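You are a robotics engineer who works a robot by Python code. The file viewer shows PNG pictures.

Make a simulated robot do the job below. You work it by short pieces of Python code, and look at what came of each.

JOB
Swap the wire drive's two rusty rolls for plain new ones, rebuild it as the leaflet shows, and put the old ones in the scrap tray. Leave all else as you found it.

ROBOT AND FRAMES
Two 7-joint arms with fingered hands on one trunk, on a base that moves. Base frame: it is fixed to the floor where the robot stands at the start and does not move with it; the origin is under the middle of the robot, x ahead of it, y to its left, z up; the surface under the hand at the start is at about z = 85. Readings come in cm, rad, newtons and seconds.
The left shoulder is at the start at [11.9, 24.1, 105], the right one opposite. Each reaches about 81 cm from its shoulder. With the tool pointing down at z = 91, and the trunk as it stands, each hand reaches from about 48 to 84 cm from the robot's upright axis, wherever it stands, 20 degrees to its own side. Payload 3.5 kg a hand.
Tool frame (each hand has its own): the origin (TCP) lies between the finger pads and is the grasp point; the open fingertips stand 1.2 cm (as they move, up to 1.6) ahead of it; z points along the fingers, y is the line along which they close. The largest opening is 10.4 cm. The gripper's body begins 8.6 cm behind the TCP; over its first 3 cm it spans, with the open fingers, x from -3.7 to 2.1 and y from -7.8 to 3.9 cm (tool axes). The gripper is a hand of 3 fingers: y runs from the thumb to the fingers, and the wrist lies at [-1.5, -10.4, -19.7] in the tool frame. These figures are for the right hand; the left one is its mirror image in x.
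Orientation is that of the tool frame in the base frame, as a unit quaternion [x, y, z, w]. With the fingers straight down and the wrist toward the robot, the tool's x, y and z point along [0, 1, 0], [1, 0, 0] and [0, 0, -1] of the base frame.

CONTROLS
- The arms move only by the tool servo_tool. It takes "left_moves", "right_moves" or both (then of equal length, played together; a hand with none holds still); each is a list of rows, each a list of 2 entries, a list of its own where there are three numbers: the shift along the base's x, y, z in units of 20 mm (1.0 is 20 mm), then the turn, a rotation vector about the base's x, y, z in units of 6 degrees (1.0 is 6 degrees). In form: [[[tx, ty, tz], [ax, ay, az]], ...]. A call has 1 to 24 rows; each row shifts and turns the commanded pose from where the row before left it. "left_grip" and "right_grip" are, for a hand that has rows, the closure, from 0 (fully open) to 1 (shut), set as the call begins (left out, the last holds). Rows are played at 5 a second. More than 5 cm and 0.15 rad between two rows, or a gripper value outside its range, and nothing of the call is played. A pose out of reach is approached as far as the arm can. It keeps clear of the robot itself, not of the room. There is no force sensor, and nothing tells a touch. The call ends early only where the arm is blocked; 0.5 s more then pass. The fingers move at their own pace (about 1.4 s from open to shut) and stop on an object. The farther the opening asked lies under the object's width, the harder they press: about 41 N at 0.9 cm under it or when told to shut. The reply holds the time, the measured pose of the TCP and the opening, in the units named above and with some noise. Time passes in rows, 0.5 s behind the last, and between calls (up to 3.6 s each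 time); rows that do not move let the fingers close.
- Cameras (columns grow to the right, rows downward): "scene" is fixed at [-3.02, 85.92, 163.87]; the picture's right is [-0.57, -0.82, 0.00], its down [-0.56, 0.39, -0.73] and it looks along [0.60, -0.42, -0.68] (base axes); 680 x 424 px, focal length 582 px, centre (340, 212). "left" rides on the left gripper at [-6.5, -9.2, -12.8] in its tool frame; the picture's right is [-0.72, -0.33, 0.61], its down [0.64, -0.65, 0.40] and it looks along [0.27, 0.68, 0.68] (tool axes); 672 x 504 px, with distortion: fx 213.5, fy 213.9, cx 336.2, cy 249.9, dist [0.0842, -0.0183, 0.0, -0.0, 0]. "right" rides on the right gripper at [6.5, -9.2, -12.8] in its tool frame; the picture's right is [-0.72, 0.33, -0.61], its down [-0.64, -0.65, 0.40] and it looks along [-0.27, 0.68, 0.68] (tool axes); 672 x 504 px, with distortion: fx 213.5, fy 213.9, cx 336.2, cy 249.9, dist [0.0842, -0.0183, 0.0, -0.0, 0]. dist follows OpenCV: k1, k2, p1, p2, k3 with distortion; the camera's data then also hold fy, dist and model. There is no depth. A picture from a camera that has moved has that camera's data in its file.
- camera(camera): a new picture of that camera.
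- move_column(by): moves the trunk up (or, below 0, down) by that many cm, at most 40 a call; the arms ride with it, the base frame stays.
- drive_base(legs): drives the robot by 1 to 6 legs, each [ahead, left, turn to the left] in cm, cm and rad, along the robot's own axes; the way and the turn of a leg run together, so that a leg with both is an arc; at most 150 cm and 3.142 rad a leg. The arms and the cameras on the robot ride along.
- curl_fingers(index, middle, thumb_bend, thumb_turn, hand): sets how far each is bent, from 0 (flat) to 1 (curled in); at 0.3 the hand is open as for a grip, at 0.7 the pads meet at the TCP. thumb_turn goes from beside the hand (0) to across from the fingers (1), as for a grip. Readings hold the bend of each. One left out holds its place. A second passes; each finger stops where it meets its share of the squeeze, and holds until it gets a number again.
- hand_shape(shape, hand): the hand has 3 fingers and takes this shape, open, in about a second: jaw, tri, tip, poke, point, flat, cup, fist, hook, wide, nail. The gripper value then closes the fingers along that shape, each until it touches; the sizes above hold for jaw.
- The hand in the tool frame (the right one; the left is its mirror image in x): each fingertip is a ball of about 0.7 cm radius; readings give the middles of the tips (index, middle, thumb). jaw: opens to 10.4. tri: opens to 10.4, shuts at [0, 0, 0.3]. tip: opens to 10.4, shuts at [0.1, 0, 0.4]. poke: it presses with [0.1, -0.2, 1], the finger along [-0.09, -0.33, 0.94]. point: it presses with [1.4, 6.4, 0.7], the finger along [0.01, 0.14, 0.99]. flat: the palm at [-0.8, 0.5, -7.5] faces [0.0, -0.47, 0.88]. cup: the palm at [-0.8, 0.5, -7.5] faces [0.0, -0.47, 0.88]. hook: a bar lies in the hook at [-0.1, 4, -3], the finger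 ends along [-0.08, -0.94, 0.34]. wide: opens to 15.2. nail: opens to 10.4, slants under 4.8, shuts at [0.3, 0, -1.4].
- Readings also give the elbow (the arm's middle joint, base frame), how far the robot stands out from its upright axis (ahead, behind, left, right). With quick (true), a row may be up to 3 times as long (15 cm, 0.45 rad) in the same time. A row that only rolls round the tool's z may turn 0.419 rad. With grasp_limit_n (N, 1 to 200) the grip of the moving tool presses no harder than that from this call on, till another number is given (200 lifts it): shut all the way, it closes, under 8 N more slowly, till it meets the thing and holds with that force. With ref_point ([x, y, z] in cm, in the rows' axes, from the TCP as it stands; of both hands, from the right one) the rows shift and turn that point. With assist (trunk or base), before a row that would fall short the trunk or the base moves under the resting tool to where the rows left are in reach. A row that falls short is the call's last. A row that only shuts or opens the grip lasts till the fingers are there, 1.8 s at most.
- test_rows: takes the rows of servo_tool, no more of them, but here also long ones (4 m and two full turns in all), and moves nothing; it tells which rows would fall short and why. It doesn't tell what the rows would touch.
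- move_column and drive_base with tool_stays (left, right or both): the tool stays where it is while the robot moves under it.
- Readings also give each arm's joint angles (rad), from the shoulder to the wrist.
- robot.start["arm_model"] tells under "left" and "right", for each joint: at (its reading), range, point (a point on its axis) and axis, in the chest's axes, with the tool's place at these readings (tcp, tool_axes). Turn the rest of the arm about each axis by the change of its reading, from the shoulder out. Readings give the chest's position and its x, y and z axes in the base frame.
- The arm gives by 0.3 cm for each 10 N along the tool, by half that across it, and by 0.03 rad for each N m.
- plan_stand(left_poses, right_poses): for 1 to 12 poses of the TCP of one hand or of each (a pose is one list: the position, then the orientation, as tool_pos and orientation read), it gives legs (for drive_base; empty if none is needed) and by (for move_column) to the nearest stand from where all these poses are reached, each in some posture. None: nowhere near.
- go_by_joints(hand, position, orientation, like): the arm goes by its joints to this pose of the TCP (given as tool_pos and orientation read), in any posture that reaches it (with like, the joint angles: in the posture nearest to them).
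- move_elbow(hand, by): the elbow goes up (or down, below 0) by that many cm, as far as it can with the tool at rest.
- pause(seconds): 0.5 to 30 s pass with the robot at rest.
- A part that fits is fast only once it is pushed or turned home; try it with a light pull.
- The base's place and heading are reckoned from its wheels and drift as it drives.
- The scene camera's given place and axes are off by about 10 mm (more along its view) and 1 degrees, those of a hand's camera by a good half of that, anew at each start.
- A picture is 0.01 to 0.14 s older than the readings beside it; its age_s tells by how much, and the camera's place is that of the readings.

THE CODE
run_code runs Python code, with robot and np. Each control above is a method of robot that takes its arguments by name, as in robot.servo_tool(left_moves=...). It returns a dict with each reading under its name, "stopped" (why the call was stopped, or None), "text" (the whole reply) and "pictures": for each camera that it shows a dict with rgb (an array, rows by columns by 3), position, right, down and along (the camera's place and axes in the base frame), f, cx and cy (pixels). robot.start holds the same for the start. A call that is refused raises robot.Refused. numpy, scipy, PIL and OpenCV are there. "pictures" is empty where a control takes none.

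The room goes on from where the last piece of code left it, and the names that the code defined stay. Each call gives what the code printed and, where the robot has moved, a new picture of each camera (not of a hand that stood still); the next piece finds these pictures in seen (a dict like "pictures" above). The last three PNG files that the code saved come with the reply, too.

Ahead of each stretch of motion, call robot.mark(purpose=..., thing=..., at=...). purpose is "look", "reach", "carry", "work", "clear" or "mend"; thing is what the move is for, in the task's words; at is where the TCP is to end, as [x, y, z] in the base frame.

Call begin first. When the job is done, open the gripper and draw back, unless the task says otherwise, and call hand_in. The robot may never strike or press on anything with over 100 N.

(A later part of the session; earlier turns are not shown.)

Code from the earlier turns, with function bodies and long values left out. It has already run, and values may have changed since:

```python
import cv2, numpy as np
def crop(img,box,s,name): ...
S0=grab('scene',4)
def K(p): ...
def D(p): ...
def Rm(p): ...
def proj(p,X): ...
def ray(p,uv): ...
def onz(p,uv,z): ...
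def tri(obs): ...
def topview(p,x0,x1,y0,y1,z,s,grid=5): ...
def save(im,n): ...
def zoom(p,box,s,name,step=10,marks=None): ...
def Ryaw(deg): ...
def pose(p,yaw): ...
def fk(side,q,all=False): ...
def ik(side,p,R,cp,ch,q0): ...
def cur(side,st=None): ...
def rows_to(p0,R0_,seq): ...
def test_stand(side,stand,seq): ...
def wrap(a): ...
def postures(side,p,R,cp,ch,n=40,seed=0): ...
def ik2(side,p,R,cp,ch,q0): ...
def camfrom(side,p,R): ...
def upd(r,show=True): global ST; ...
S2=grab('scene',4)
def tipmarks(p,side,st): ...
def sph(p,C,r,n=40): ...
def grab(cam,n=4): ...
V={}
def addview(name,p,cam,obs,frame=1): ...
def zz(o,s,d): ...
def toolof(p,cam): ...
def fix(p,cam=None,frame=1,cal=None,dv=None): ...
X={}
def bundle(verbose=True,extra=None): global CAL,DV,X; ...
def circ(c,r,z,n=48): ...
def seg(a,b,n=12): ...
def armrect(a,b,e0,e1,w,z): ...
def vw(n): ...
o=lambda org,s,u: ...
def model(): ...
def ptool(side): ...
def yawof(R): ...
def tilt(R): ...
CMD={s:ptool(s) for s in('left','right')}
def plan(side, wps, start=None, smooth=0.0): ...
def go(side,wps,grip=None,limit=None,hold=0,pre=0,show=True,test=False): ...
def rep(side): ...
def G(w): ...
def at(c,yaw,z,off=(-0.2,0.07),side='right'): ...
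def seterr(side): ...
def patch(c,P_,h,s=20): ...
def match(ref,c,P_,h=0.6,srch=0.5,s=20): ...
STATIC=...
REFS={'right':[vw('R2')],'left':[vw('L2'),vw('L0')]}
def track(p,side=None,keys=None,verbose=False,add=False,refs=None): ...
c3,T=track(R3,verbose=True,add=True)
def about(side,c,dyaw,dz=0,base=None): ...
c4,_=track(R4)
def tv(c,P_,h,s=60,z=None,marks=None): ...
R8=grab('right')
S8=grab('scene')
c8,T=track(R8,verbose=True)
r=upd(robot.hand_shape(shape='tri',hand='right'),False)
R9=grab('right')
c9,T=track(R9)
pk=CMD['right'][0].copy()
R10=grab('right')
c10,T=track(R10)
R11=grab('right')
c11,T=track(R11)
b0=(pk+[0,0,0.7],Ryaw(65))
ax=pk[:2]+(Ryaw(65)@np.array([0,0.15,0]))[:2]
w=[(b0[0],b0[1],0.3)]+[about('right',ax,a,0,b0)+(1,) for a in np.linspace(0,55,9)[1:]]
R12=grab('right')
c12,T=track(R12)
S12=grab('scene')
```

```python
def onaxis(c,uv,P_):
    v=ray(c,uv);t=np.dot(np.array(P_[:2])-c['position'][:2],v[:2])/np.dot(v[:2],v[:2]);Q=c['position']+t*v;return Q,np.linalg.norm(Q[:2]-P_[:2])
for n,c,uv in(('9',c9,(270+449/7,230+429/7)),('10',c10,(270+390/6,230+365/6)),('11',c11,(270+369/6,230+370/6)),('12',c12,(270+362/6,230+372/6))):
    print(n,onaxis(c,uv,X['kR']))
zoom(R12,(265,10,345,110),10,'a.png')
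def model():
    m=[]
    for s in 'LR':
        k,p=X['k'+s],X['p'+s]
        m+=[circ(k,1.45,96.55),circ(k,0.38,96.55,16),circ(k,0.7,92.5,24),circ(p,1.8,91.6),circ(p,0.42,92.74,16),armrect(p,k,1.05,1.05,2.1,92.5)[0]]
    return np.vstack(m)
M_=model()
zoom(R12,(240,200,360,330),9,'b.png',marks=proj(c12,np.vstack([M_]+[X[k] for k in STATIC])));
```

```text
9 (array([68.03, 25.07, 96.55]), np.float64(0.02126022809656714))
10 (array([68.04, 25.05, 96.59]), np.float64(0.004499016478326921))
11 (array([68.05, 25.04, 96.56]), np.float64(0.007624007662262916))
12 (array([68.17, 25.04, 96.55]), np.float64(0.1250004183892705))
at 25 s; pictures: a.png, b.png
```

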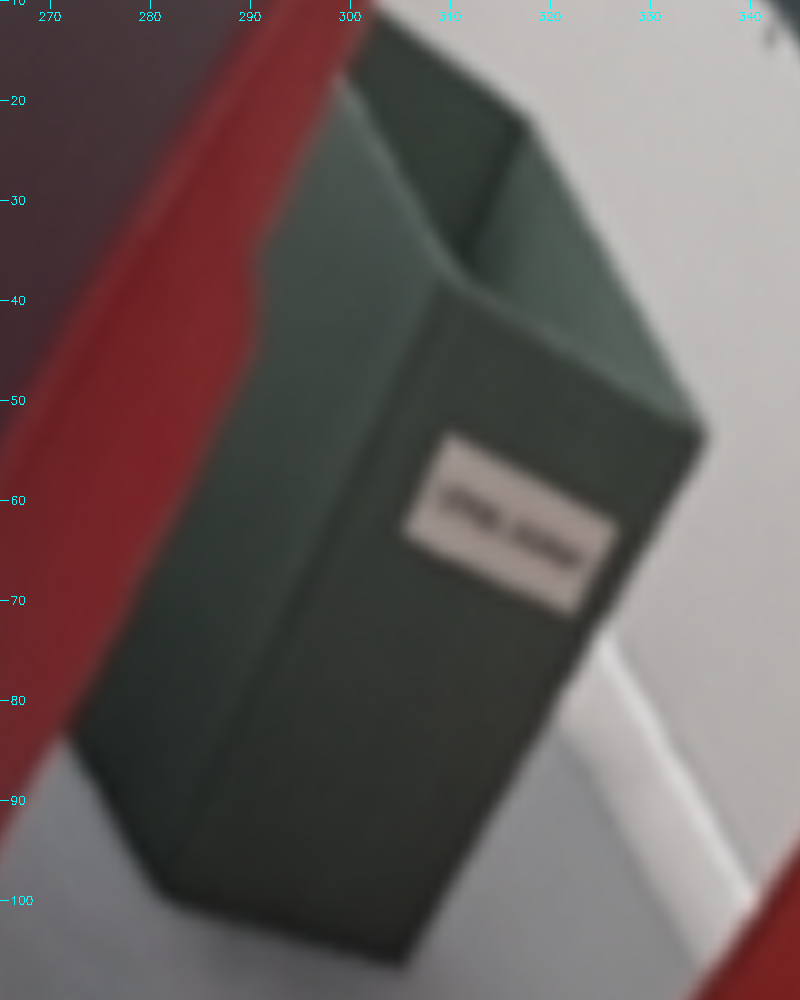

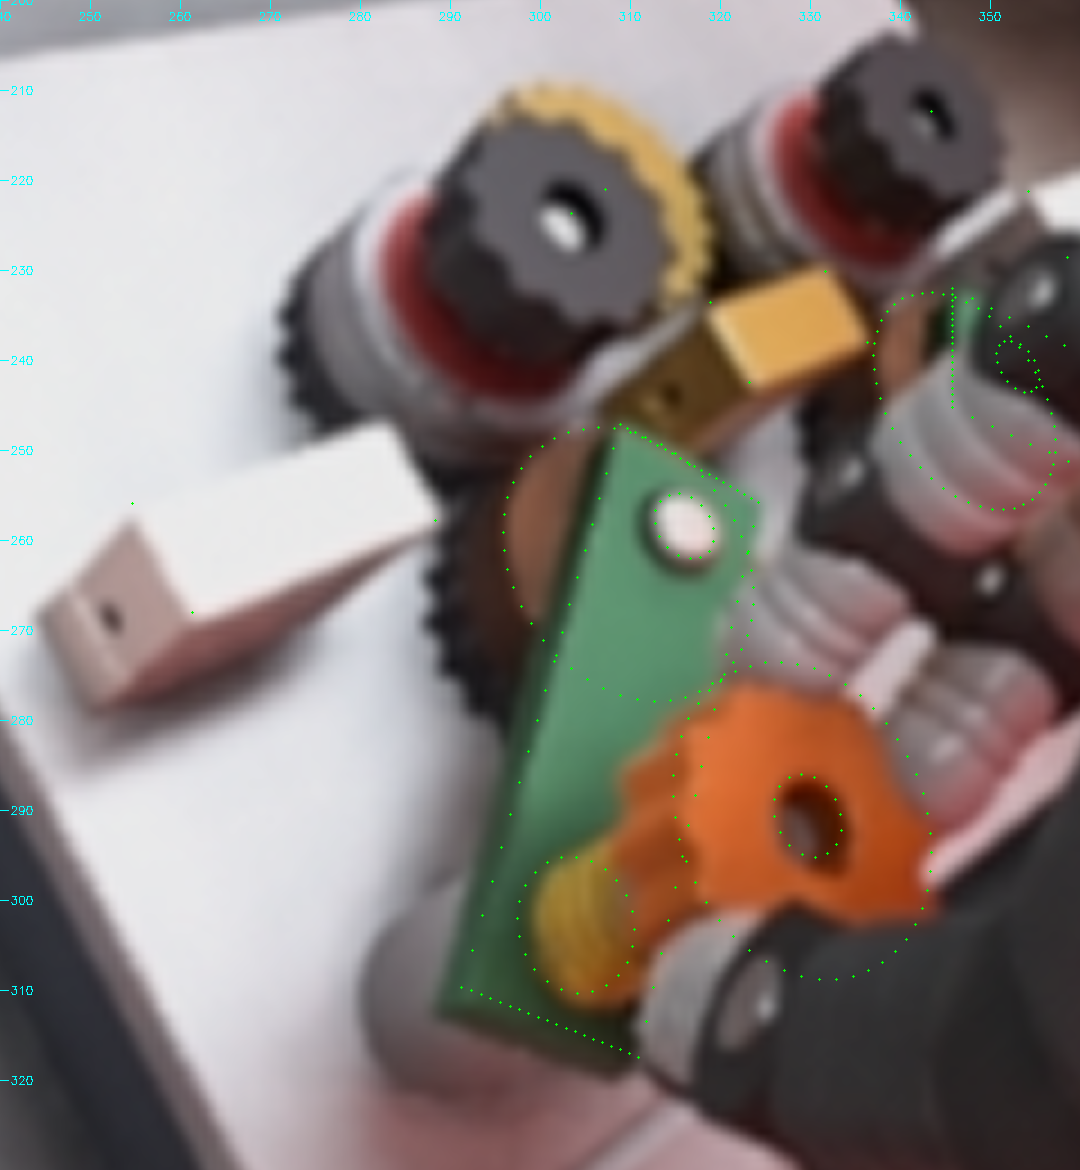

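```python
Lb=grab('left',16)
a=zoom(Lb,(345,272,400,335),14,None,step=0);b=zoom(S0,(165,280,225,345),13.57,None,step=0)
save(np.hstack([a[:880],b[:880]]),'a.png')
a=zoom(Lb,(360,180,415,262),10,None,step=0);b=zoom(Lb,(345,80,435,162),10,None,step=0)
save(np.hstack([a,b]),'b.png')
print(Lb['rgb'].shape);save(Lb['rgb'],'c.png')
```

```text
(504, 672, 3)
at 25 s; pictures: a.png, b.png, c.png
```

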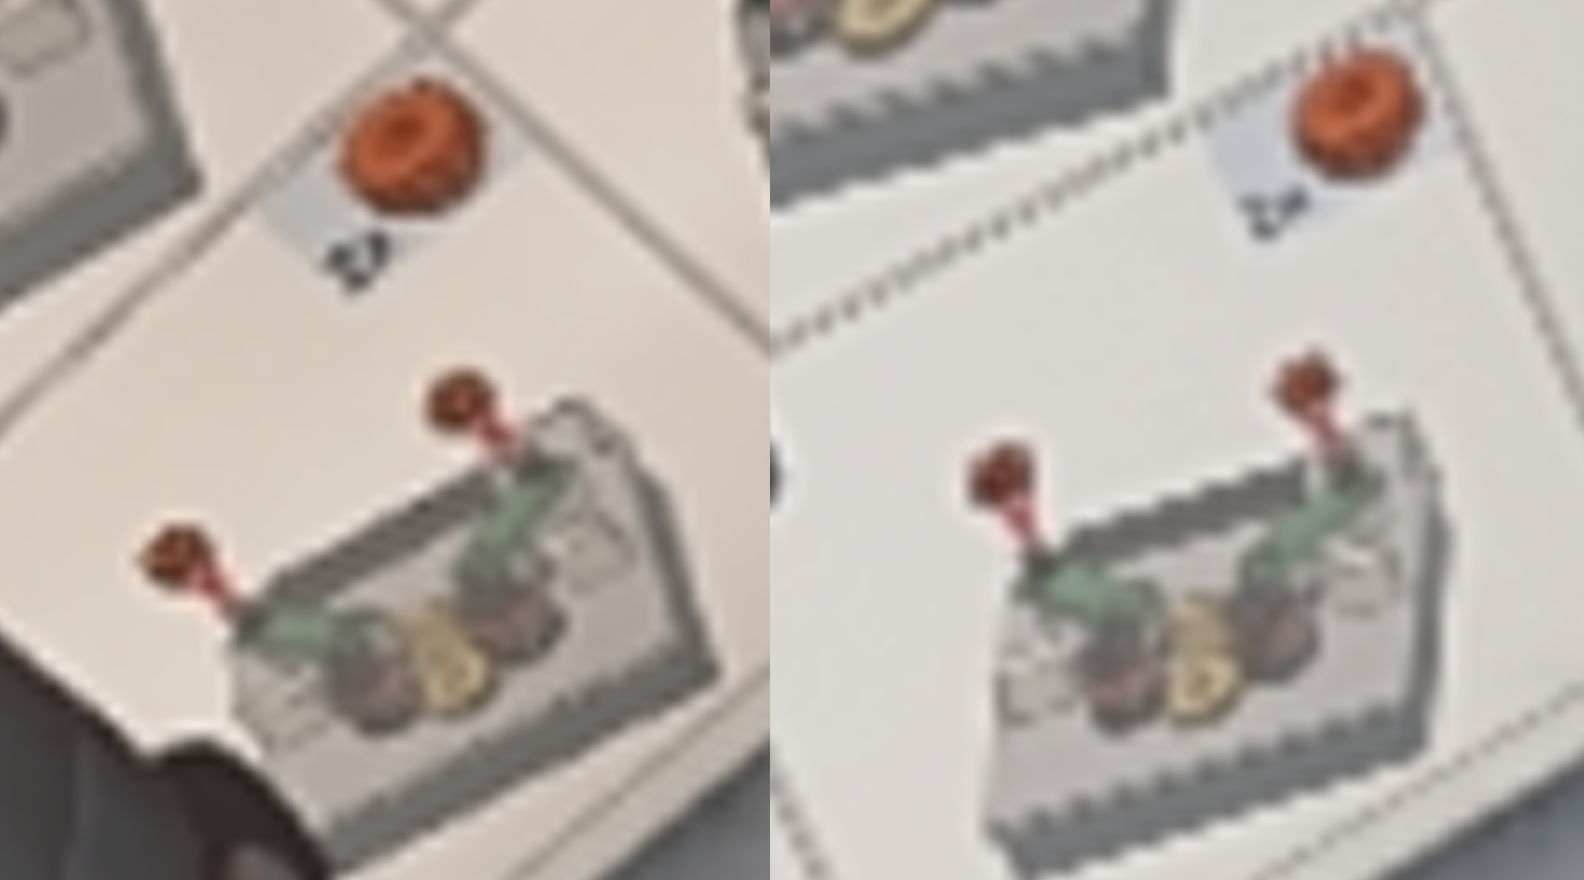

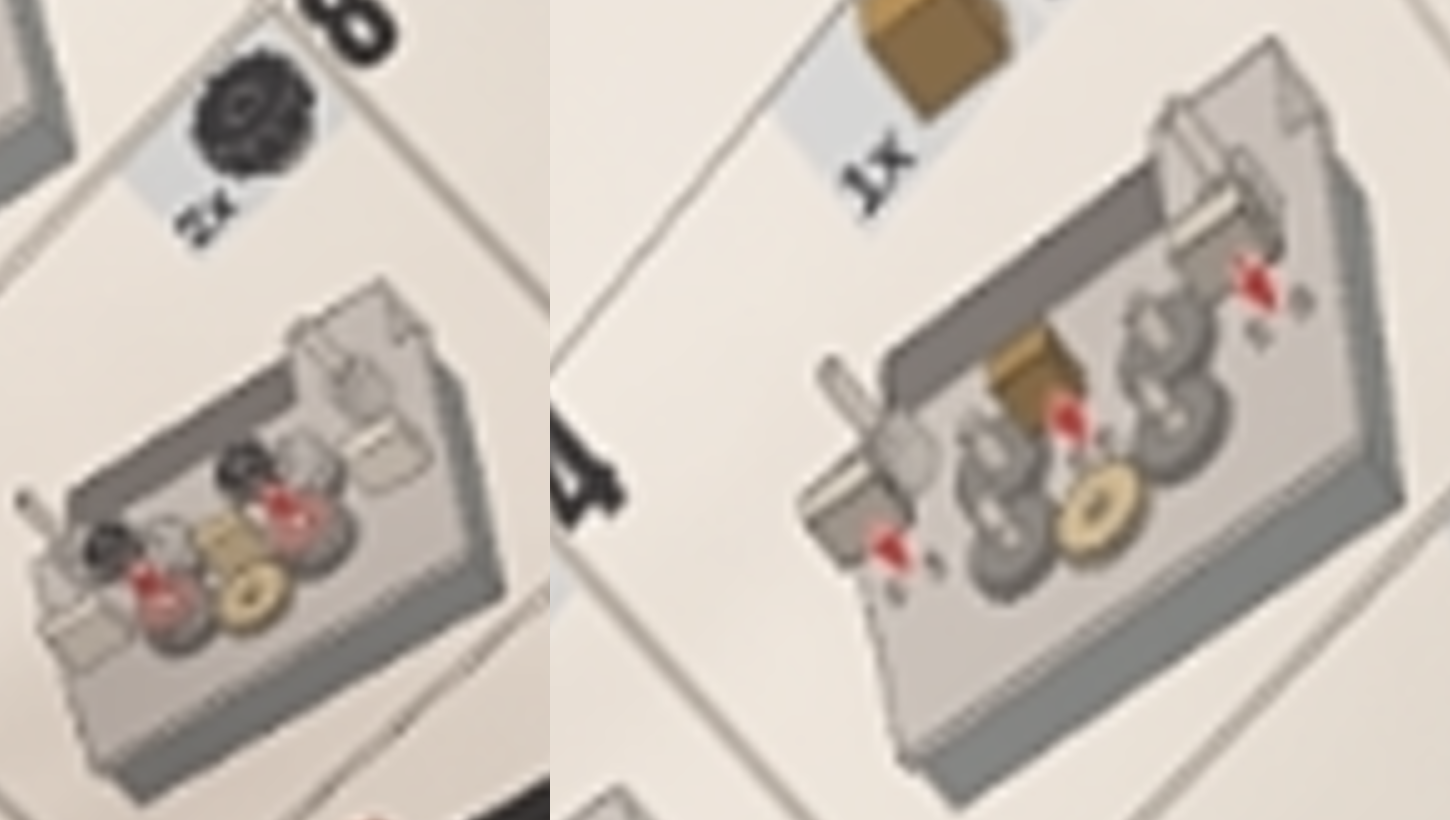

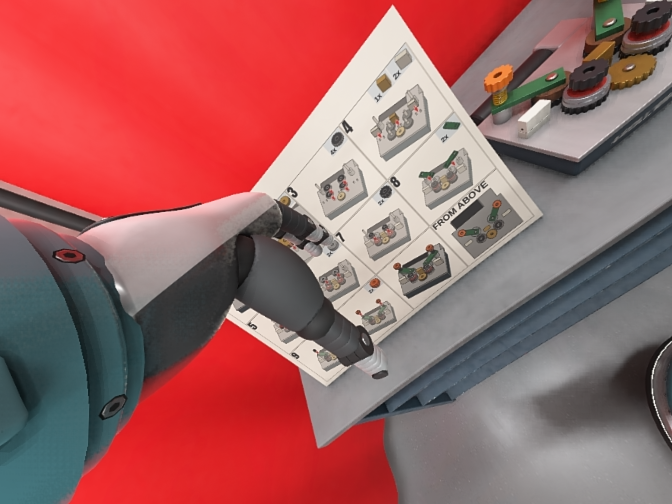

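```python
robot.mark(purpose='mend',thing='right orange knob',at=[68.02,24.97,95.6])
go('right',[],grip=G(4.0),hold=1,show=False)
p1=at(X['kR'],65,95.55,(0,0.1))+[0.05,-0.01,0]
b0=CMD['right']
go('right',[about('right',ax,a,(95.55-b0[0][2])*a/-55,b0)+(1,) for a in np.linspace(0,-55,8)[1:-1]]+[(p1,65,1)])
R13=grab('right');c13,T=track(R13);print('knob seat in tool',T[1].T@(X['kR']-T[0]))
go('right',[],grip=G(1.2),limit=28,hold=1)
R14=grab('right');c14,T=track(R14);print('knob seat in tool',T[1].T@(X['kR']-T[0]))
save(np.hstack([zoom(R13,(270,230,390,350),6,None),zoom(R14,(270,230,390,350),6,None)]),'a.png');zoom(grab('scene'),(345,100,435,190),8,'b.png');
save(np.hstack([tv(c,X['kR'],2.4,120) for c in(c9,c13)]),'c.png')
```

```text
right t 29.7 cmd [68.05 24.95 95.55] 65.0 | pic [67.93 24.99 95.71] 64.73 [0.13 0.11] | read [68.   25.   95.74] 64.71 [0.05 0.22] w 3.91
   tips [[0.88, 2.72, 0.38], [-0.85, 2.7, 0.39], [0.03, -2.84, 0.34]] q [2.028, 0.534, -1.471, 1.693, 1.717, -1.091, 0.047] chest [23.16, 27.97, 105.65]
  track n=18 med 0.11 px | true tool [68.01 24.95 95.72] yaw 64.69 [ 0.24 -0.22] dv [ 0.08 -0.04  0.01]
knob seat in tool [ 0.01  0.1  -0.82]
right t 31.0 cmd [68.05 24.95 95.55] 65.0 | pic [67.96 24.82 95.56] 64.77 [-0.01 -0.02] | read [67.91 24.95 95.42] 64.71 [-0.09  0.14] w 1.9
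   tips [[0.98, 1.56, 0.3], [-1.01, 1.65, 0.34], [0.14, -1.52, 0.27]] q [2.026, 0.536, -1.473, 1.696, 1.717, -1.091, 0.047] chest [23.2, 28.0, 105.49]
  track n=18 med 0.14 px | true tool [67.94 24.9  95.55] yaw 64.73 [ 0.15 -0.35] dv [-0.02  0.09 -0.01]
knob seat in tool [-0.04  0.17 -0.99]
at 31 s; pictures: scene, right, a.png, b.png, c.png
```

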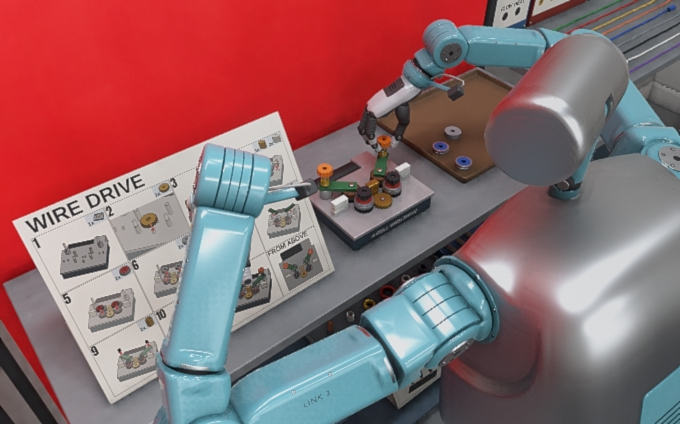

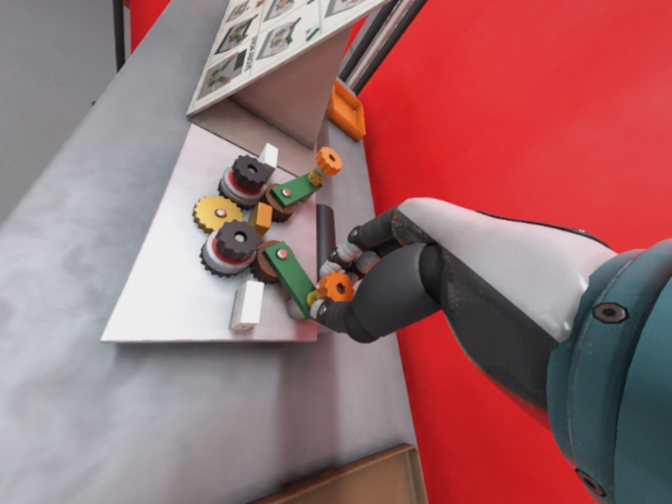

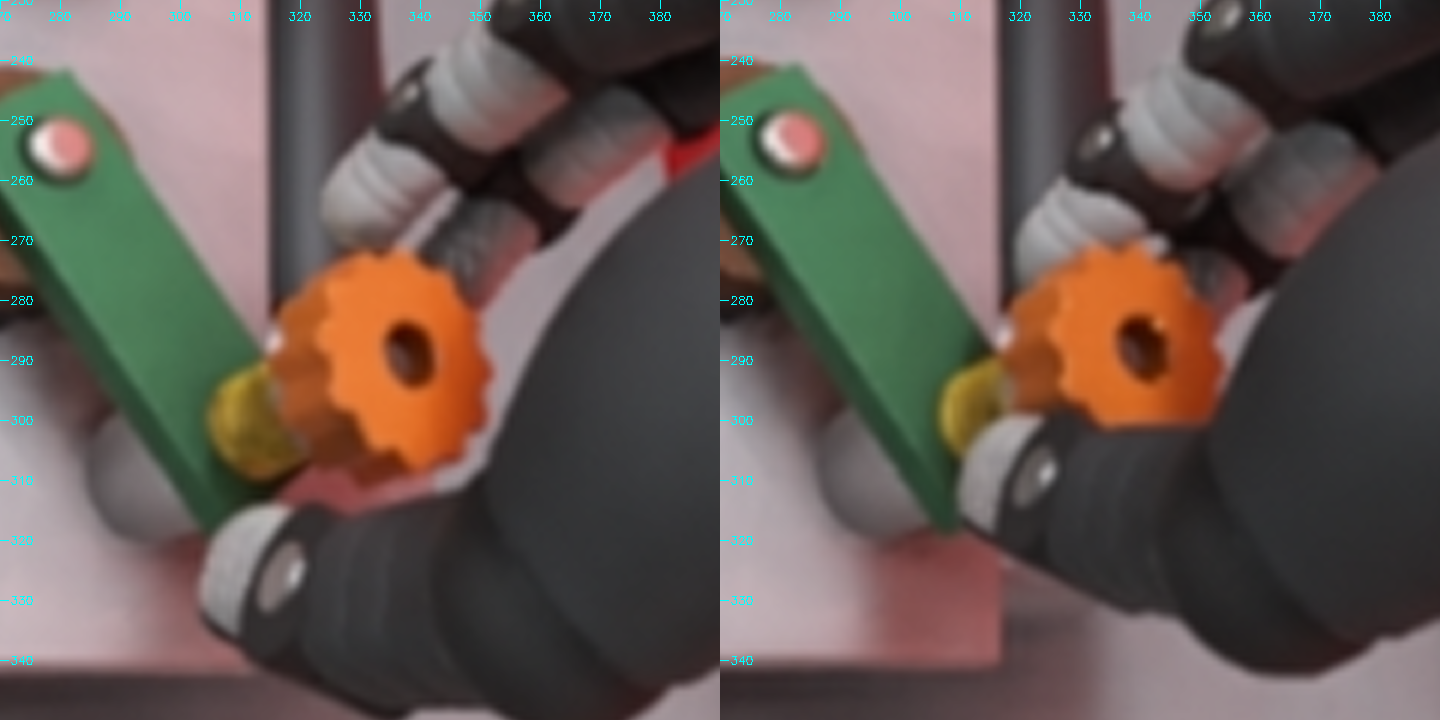

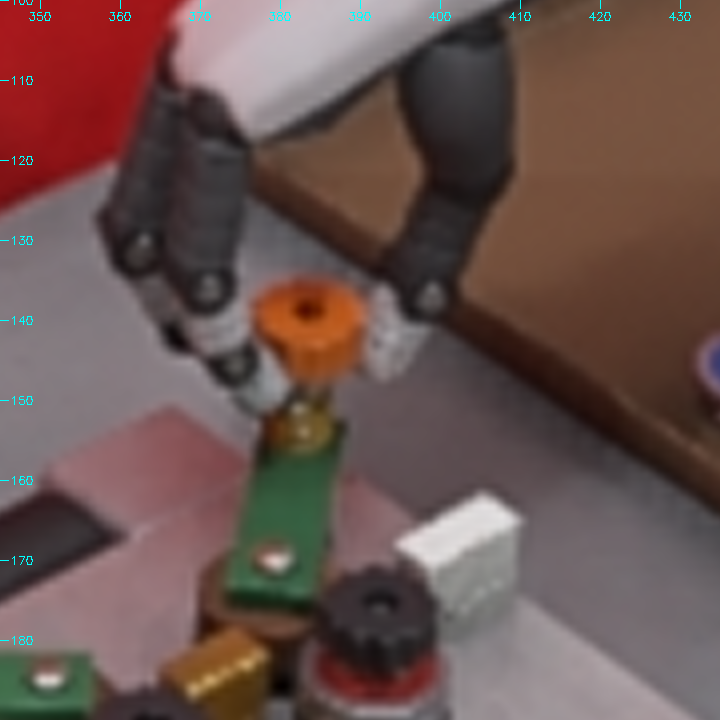

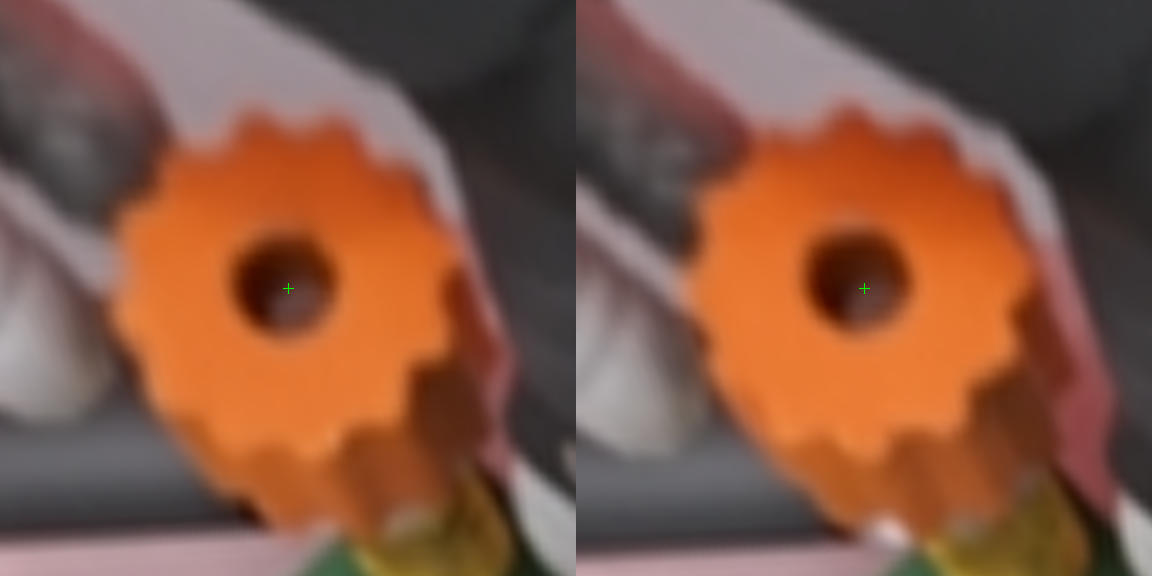

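```python
def holec(c,P_,h=0.62,s=60,ch=0):
    a=patch(c,P_,h,s)[...,ch];g=np.arange(-h,h+1e-6,1/s);Y,Xx=np.meshgrid(g,g);rr=np.hypot(Xx,Y)
    bg=np.median(a[(rr>h*0.85)&(rr<h)]);lo=np.percentile(a[rr<h*0.6],60);w=np.clip((bg-a)/(bg-lo),0,1);w=np.clip((w-0.25)/0.5,0,1)*(rr<h)
    return np.array(P_)+[(w*Xx).sum()/w.sum(),(w*Y).sum()/w.sum(),0],np.sqrt(w.sum()/np.pi)/s
for n,c in(('2',vw('R2')),('3',c3),('4',c4),('8',c8),('9',c9),('10',c10),('11',c11),('13',c13),('14',c14)):
    out=[]
    for k in('kR','kL'):
        Q,r_=holec(c,X[k]);Q,r_=holec(c,Q);A,d=onaxis(c,proj(c,Q)[0],X[k]);out.append((round(A[2],3),round(d,3),round(r_,2)))
    print(n,np.array(out).ravel().tolist())
S14=grab('scene',8)
for n,s in(('S0',S0),('S2',S2),('S8',S8),('S14',S14)):
    c=fix(s,'scene');Q,r_=holec(c,X['kR'],0.75);Q,r_=holec(c,Q,0.75);print(n,proj(c,Q)[0],onaxis(c,proj(c,Q)[0],X['kR']))
```

```text
2 [96.617, 0.015, 0.4300000071525574, 96.548, 0.028, 0.41999998688697815]
3 [96.589, 0.026, 0.4300000071525574, 96.557, 0.019, 0.41999998688697815]
4 [96.619, 0.052, 0.4300000071525574, 96.547, 0.027, 0.4099999964237213]
8 [96.612, 0.01, 0.41999998688697815, 96.536, 0.014, 0.4099999964237213]
9 [96.61, 0.015, 0.4300000071525574, 96.521, 0.003, 0.4099999964237213]
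10 [96.629, 0.005, 0.4399999976158142, 96.521, 0.008, 0.4099999964237213]
11 [96.603, 0.005, 0.4300000071525574, 96.526, 0.01, 0.4099999964237213]
13 [96.658, 0.017, 0.4300000071525574, 96.536, 0.015, 0.4099999964237213]
14 [96.68, 0.003, 0.4399999976158142, 96.542, 0.019, 0.4099999964237213]
S0 [383.49 138.86] (array([68.05, 25.06, 96.6 ]), np.float64(0.016184557997029694))
S2 [383.47 138.86] (array([68.06, 25.07, 96.6 ]), np.float64(0.02008281380491448))
S8 [383.11 138.41] (array([68.11, 25.13, 96.7 ]), np.float64(0.10022320858084559))
S14 [383.53 138.13] (array([68.06, 25.06, 96.77]), np.float64(0.019718237277825065))
at 31 s; pictures: none, as the robot has not moved
```

```python
pk=CMD['right'][0].copy();ax=pk[:2]+(Ryaw(65)@np.array([0,0.12,0]))[:2]
robot.mark(purpose='work',thing='right orange knob',at=[float(a) for a in pk+[0,0,1.6]])
b0=(pk,Ryaw(65))
w=[(pk+[0,0,1.0],65,0.25)]+[about('right',ax,a,1.0+0.5*a/40,b0)+(1,) for a in np.linspace(0,40,7)[1:]]
go('right',w)
R15=grab('right');c15,T=track(R15);print('knob seat in tool',T[1].T@(X['kR']-T[0]))
save(np.hstack([zoom(R14,(270,230,390,350),6,None),zoom(R15,(270,230,390,350),6,None)]),'a.png');zoom(grab('scene'),(345,100,435,190),8,'b.png');
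```

```text
right t 33.5 cmd [68.13 24.94 97.05] 105.0 | pic [68.12 24.94 96.03] 104.95 [-0.33 -0.4 ] | read [68.14 24.96 96.07] 104.93 [-0.3  -0.39] w 1.77
   tips [[0.91, 1.56, 0.39], [-1.03, 1.7, 0.34], [0.32, -1.59, 0.27]] q [1.922, 0.354, -1.314, 1.281, 2.053, -1.45, -0.86] chest [23.22, 27.92, 105.71]
  track n=12 med 0.60 px | true tool [68.12 24.85 96.05] yaw 104.96 [-0.24 -0.53] dv [ 0.   -0.09  0.02]
knob seat in tool [ 0.03  0.21 -0.5 ]
at 34 s; pictures: scene, right, a.png, b.png
```

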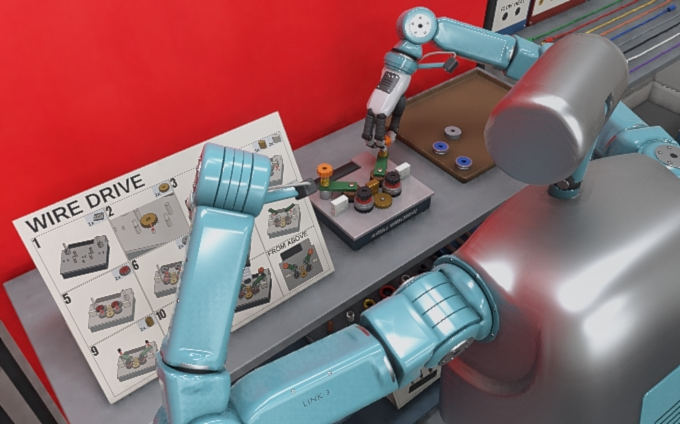

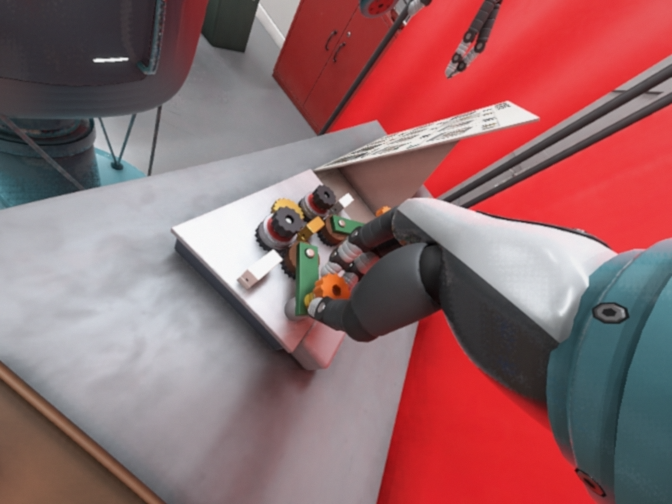

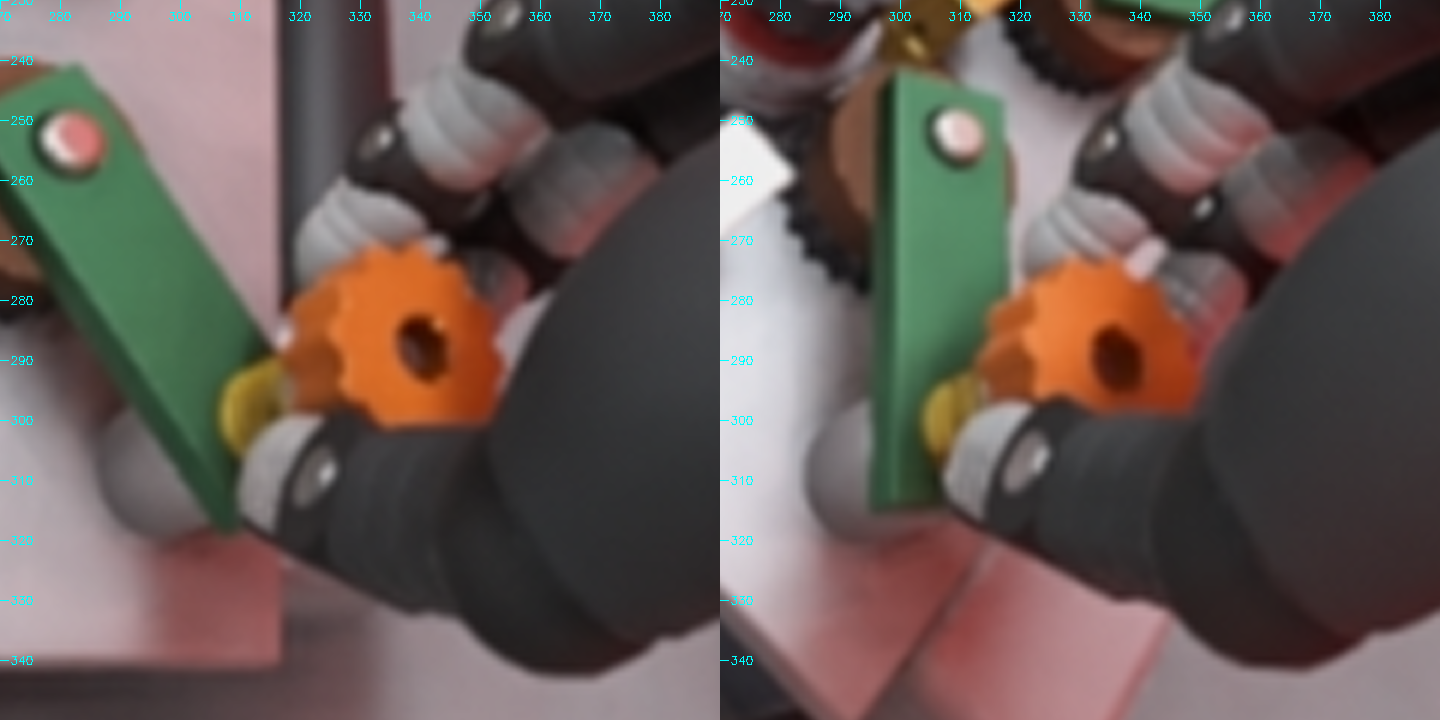

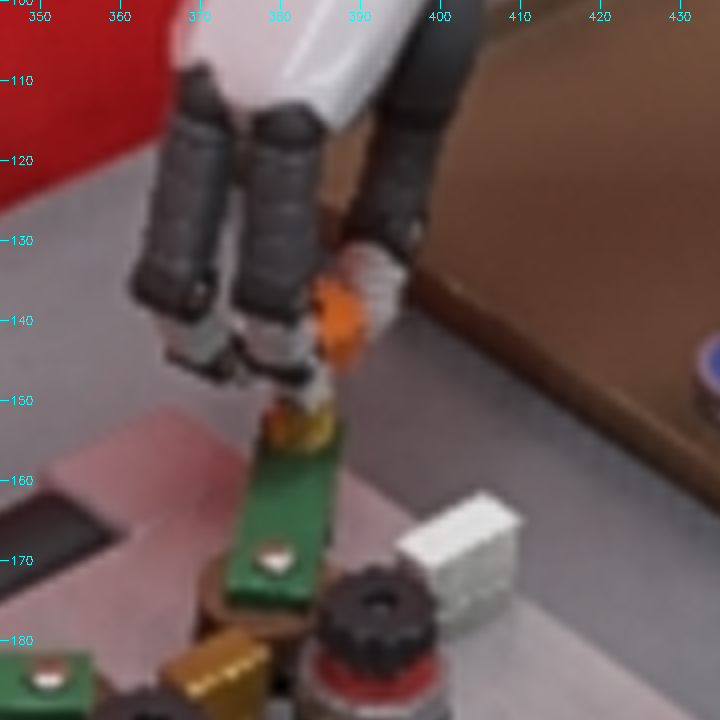

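```python
b0=(pk,Ryaw(65))
w=[about('right',ax,a,dz,b0)+(1,) for a,dz in((45,1.0),(52,0.6),(59,0.6),(65,0.6))]
go('right',w,test=True)
go('right',w)
R16=grab('right');c16,T=track(R16)
p=CMD['right'][0]
for lo in(-30,-60,-75):
    seq=[(p,Ryaw(a)) for a in list(np.linspace(130,lo,8)[1:])+list(np.linspace(lo,140,8)[1:])]
    print(lo,robot.test_rows(right_moves=rows_to(*CMD['right'],seq))['text'].split('\n')[0])
```

```text
every row is in reach
right t 34.7 cmd [68.18 24.97 96.15] 130.0 | pic [68.3  25.06 95.93] 129.55 [-0.07 -0.01] | read [68.17 25.04 95.94] 129.77 [-0.15  0.07] w 1.78
   tips [[0.88, 1.58, 0.27], [-0.82, 1.7, 0.36], [0.39, -1.6, 0.29]] q [1.916, 0.168, -1.269, 0.958, 2.098, -1.756, -1.33] chest [23.16, 28.04, 105.68]
  track n=3 med 0.18 px | true tool [68.31 24.94 95.94] yaw 129.52 [-0.08 -0.11] dv [ 0.02 -0.12  0.01]
-30 every row is in reach
-60 every row is in reach
-75 every row is in reach
at 35 s; pictures: scene, right
```

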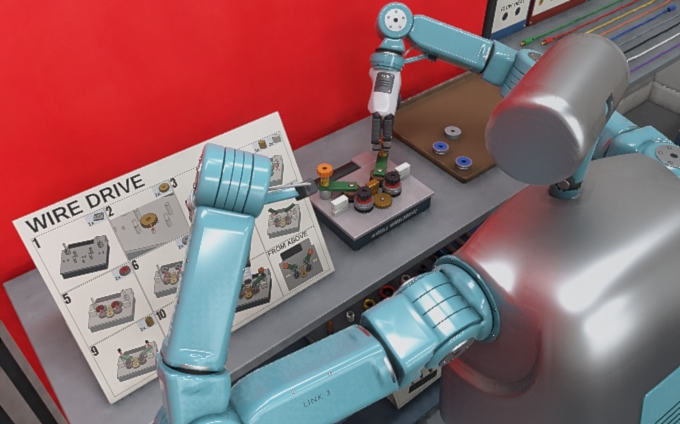

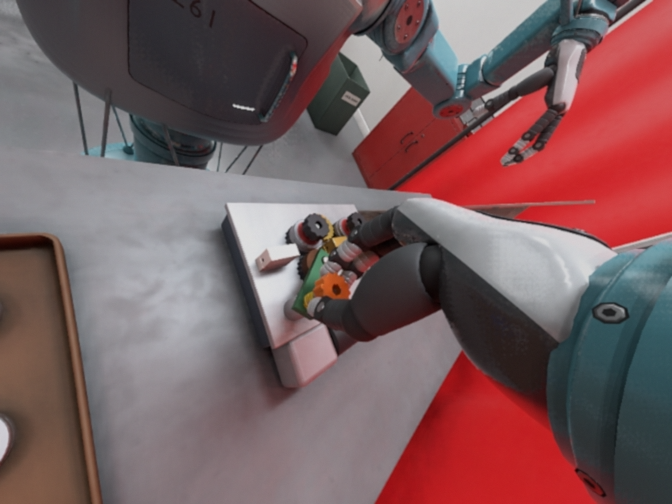

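```python
def roll(side,yaw1,step=16,grip=None,limit=None,pre=0,show=False,p=None):
    p0,R=CMD[side];y0=CY[side];n=int(np.ceil(abs(yaw1-y0)/step))
    s=np.linspace(0,1,n+2)[1:];s=0.5*s+0.5*(1-np.cos(np.pi*s))/2 if n>3 else s
    poses=[CMD[side]]*pre+[(p0,Ryaw(y0+(yaw1-y0)*a)) for a in s]
    kw={side+'_moves':[[[float(a) for a in x] for x in row] for row in rows_to(*CMD[side],poses)]}
    if grip is not None: kw[side+'_grip']=float(grip)
    if limit is not None: kw['grasp_limit_n']=limit
    r=robot.servo_tool(**kw);upd(r,False);CMD[side]=poses[-1];CY[side]=yaw1
    if r['stopped']: print('STOPPED',r['stopped'])
    if show: rep(side)
CY={'right':130}
robot.mark(purpose='work',thing='right orange knob',at=[68.06,25.03,96.6])
go('right',[(np.array([68.08,25.05,96.6]),123,1)],grip=G(4.0),pre=1,show=False);CY['right']=123
roll('right',-50,show=True)
R17=grab('right');c17,T=track(R17,verbose=True);print('knob seat in tool',T[1].T@(X['kR']-T[0]))
def knobz(c,k,z=None):
    Q=X[k].copy()
    if z: Q[2]=z
    Q,r_=holec(c,Q);Q,r_=holec(c,Q);return onaxis(c,proj(c,Q)[0],X[k])
print(knobz(c17,'kR',96.75),knobz(fix(grab('scene',6)),'kR',96.75))
zoom(R17,(230,200,400,370),7,'a.png',marks=proj(c17,np.vstack([M_]+[X[k] for k in STATIC])));
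```

```text
right t 39.3 cmd [68.08 25.05 96.6 ] -50.0 | pic [68.   25.18 96.77] -49.98 [0.11 0.07] | read [68.05 24.92 96.51] -49.87 [0.07 0.15] w 3.96
   tips [[0.98, 2.7, 0.37], [-0.81, 2.76, 0.4], [-0.02, -2.8, 0.26]] q [2.344, 0.035, -1.787, 1.494, 1.566, -1.829, 2.199] chest [23.23, 27.98, 105.64]
  track n=3 med 0.10 px | true tool [68.02 25.03 96.67] yaw -50.00 [0.17 0.06] dv [ 0.01 -0.15 -0.1 ]
{'FR': (0.98, [-0.1, -0.1]), 'BR': (0.93, [0.4, 0.6]), 'wRib': (0.93, [-0.0, -0.1])}
knob seat in tool [ 0.04 -0.    0.13]
(array([68.15, 25.06, 96.68]), np.float64(0.10814554273624147)) (array([67.68, 24.63, 96.76]), np.float64(0.5577627435403688))
at 39 s; pictures: scene, right, a.png
```

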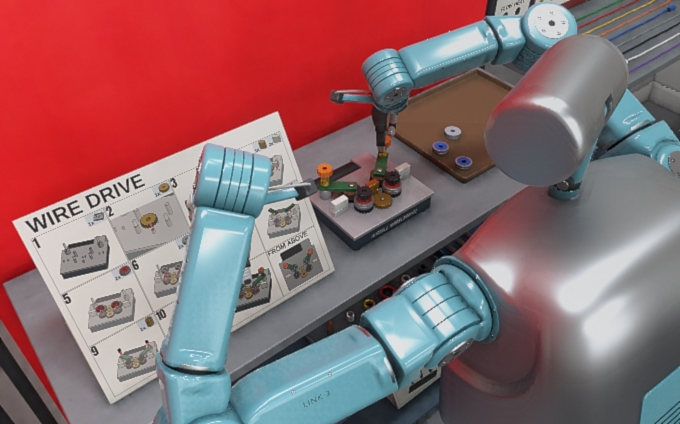

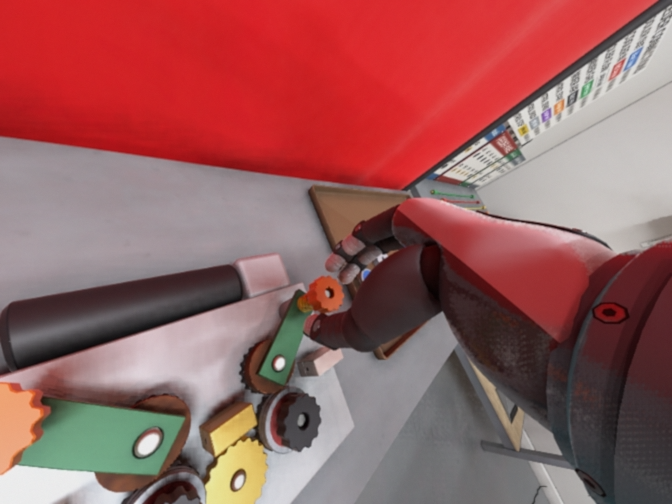

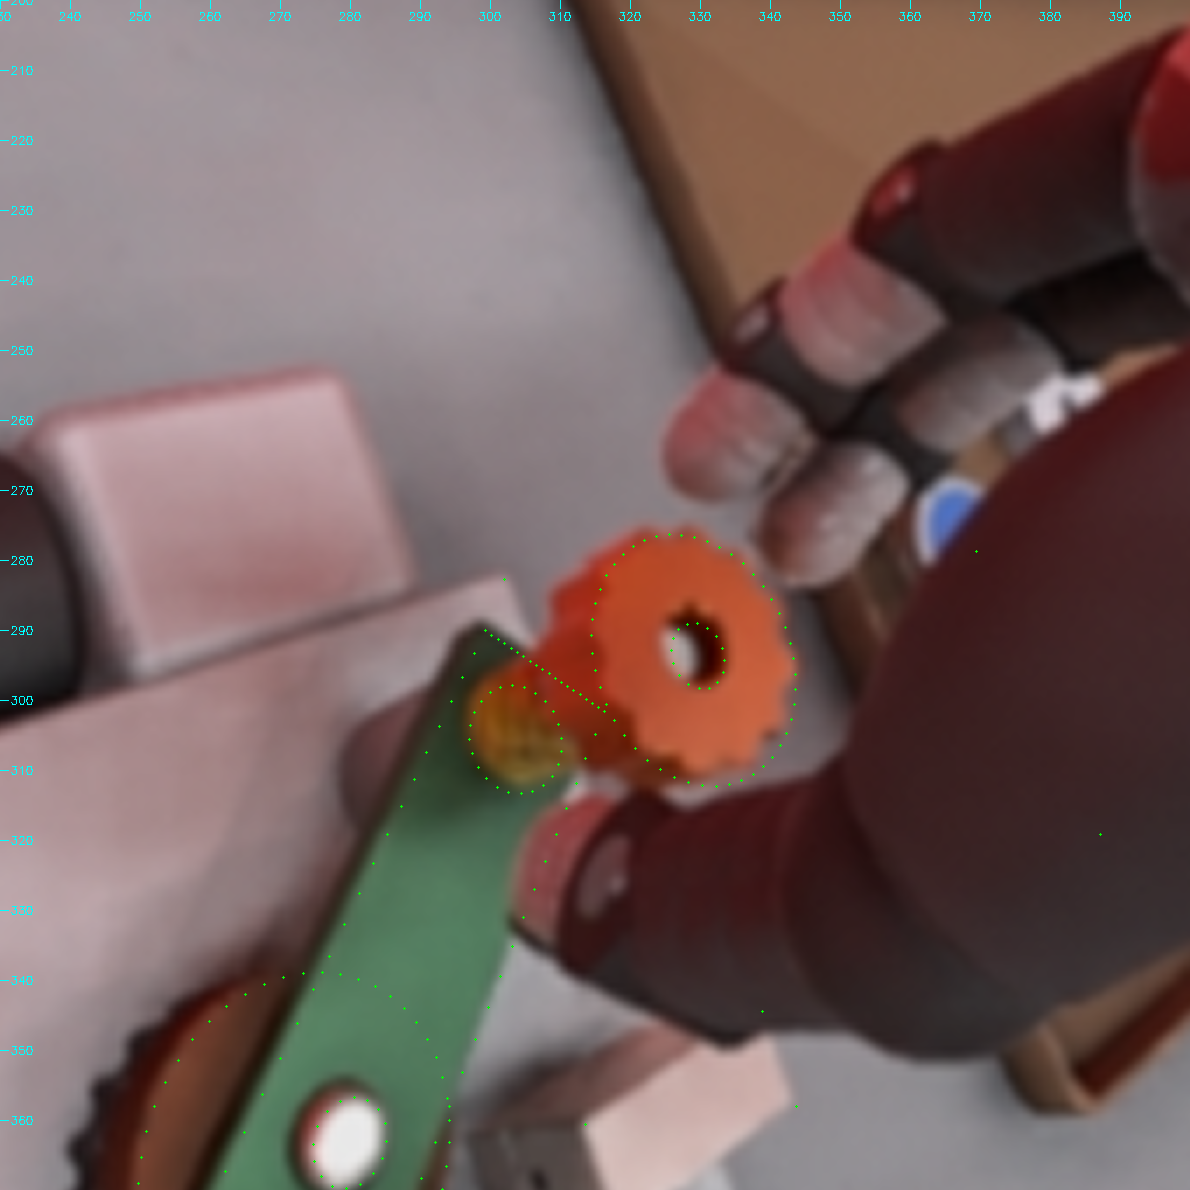

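```python
go('right',[],grip=G(1.6),limit=15,hold=1,show=False)
go('right',[(CMD['right'][0]+[0,0,0.35],-50,0.35)],show=False)
roll('right',130,step=14,show=True)
R18=grab('right');c18,T=track(R18);print('knob seat in tool',T[1].T@(X['kR']-T[0]));print(knobz(c18,'kR',96.9))
save(np.hstack([zoom(R16,(270,230,390,350),6,None),zoom(R18,(270,230,390,350),6,None)]),'a.png');zoom(grab('scene'),(345,100,435,190),8,'b.png');
```

```text
right t 44.2 cmd [68.08 25.05 96.95] 130.0 | pic [68.3  25.23 96.73] 129.81 [0.4  0.51] | read [68.34 25.21 96.76] 129.77 [0.46 0.41] w 2.13
   tips [[0.88, 1.74, 0.33], [-0.9, 1.53, 0.16], [0.01, -1.82, 0.24]] q [1.955, 0.169, -1.314, 0.949, 2.149, -1.74, -1.344] chest [23.09, 28.0, 105.74]
  track n=3 med 0.29 px | true tool [68.37 25.11 96.76] yaw 129.80 [0.43 0.44] dv [ 0.07 -0.12  0.03]
knob seat in tool [0.29 0.17 0.21]
(array([68.17, 25.06, 96.6 ]), np.float64(0.1290778328794963))
at 44 s; pictures: scene, right, a.png, b.png
```

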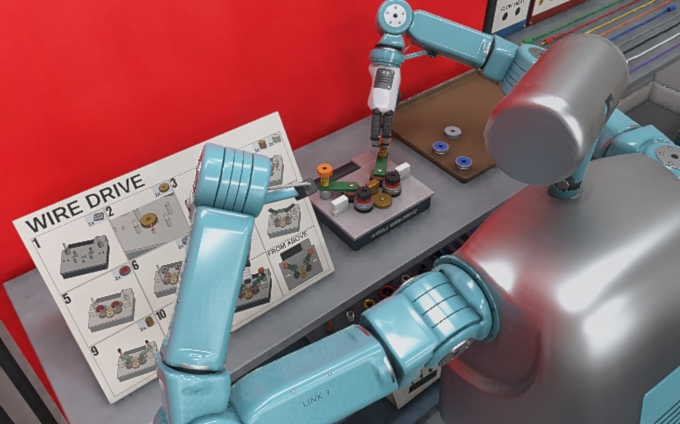

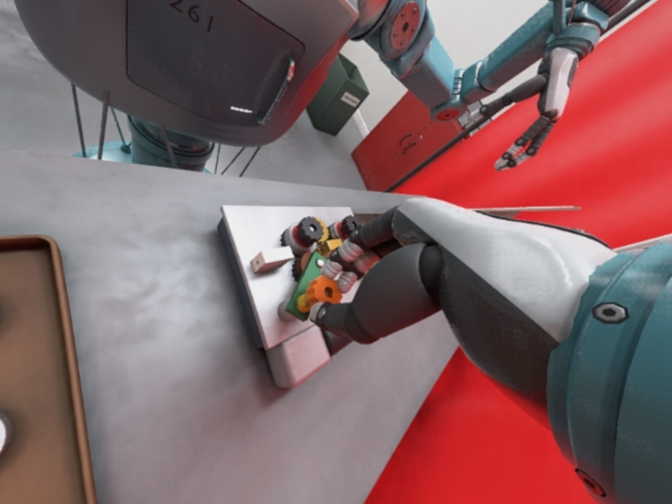

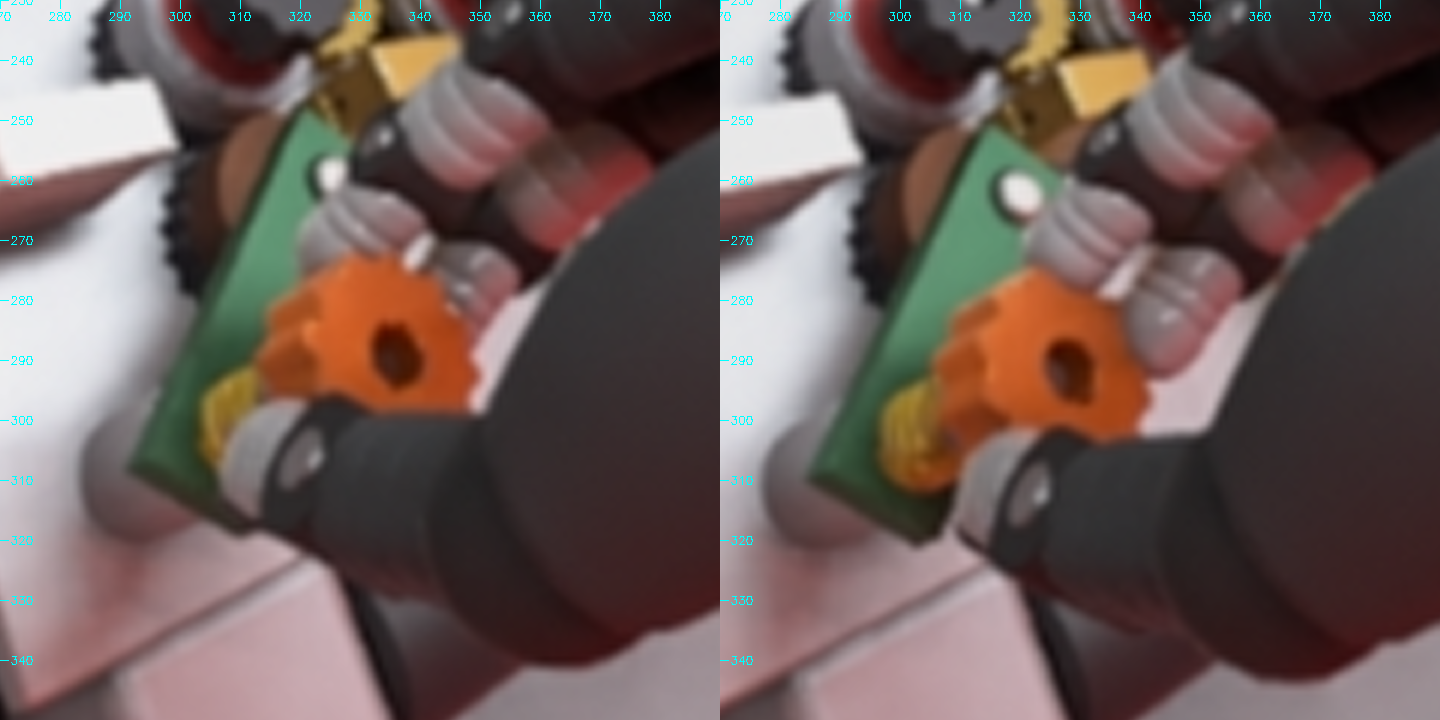

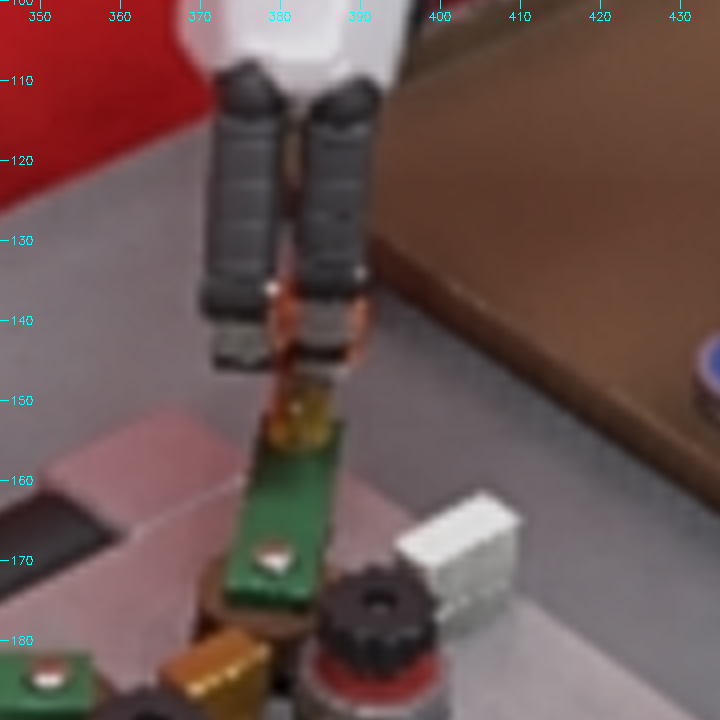

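```python
zoom(R18,(215,195,375,335),8,'a.png',marks=proj(c18,[X[k] for k in STATIC+['pR']]))
zoom(R17,(130,340,370,504),6,'b.png',marks=proj(c17,[X[k] for k in STATIC+['pR','pL']]))
zoom(R15,(165,160,365,330),7,'c.png',marks=proj(c15,[X[k] for k in STATIC+['pR','pL']]));
for n,c in(('15',c15),('17',c17),('18',c18)): print(n,{k:proj(c,X[k])[0].round(1).tolist() for k in('LT','LB','FL','FR','BR')})
```

```text
15 {'LT': [539.7, 117.9], 'LB': [311.6, 170.8], 'FL': [310.3, 168.9], 'FR': [170.7, 226.9], 'BR': [291.8, 350.9]}
17 {'LT': [-10000.0, -10000.0], 'LB': [-10000.0, -10000.0], 'FL': [-10000.0, -10000.0], 'FR': [354.4, 426.3], 'BR': [302.0, 282.7]}
18 {'LT': [580.2, 206.0], 'LB': [351.6, 212.1], 'FL': [349.4, 206.6], 'FR': [221.4, 204.1], 'BR': [268.4, 347.2]}
at 44 s; pictures: a.png, b.png, c.png
```

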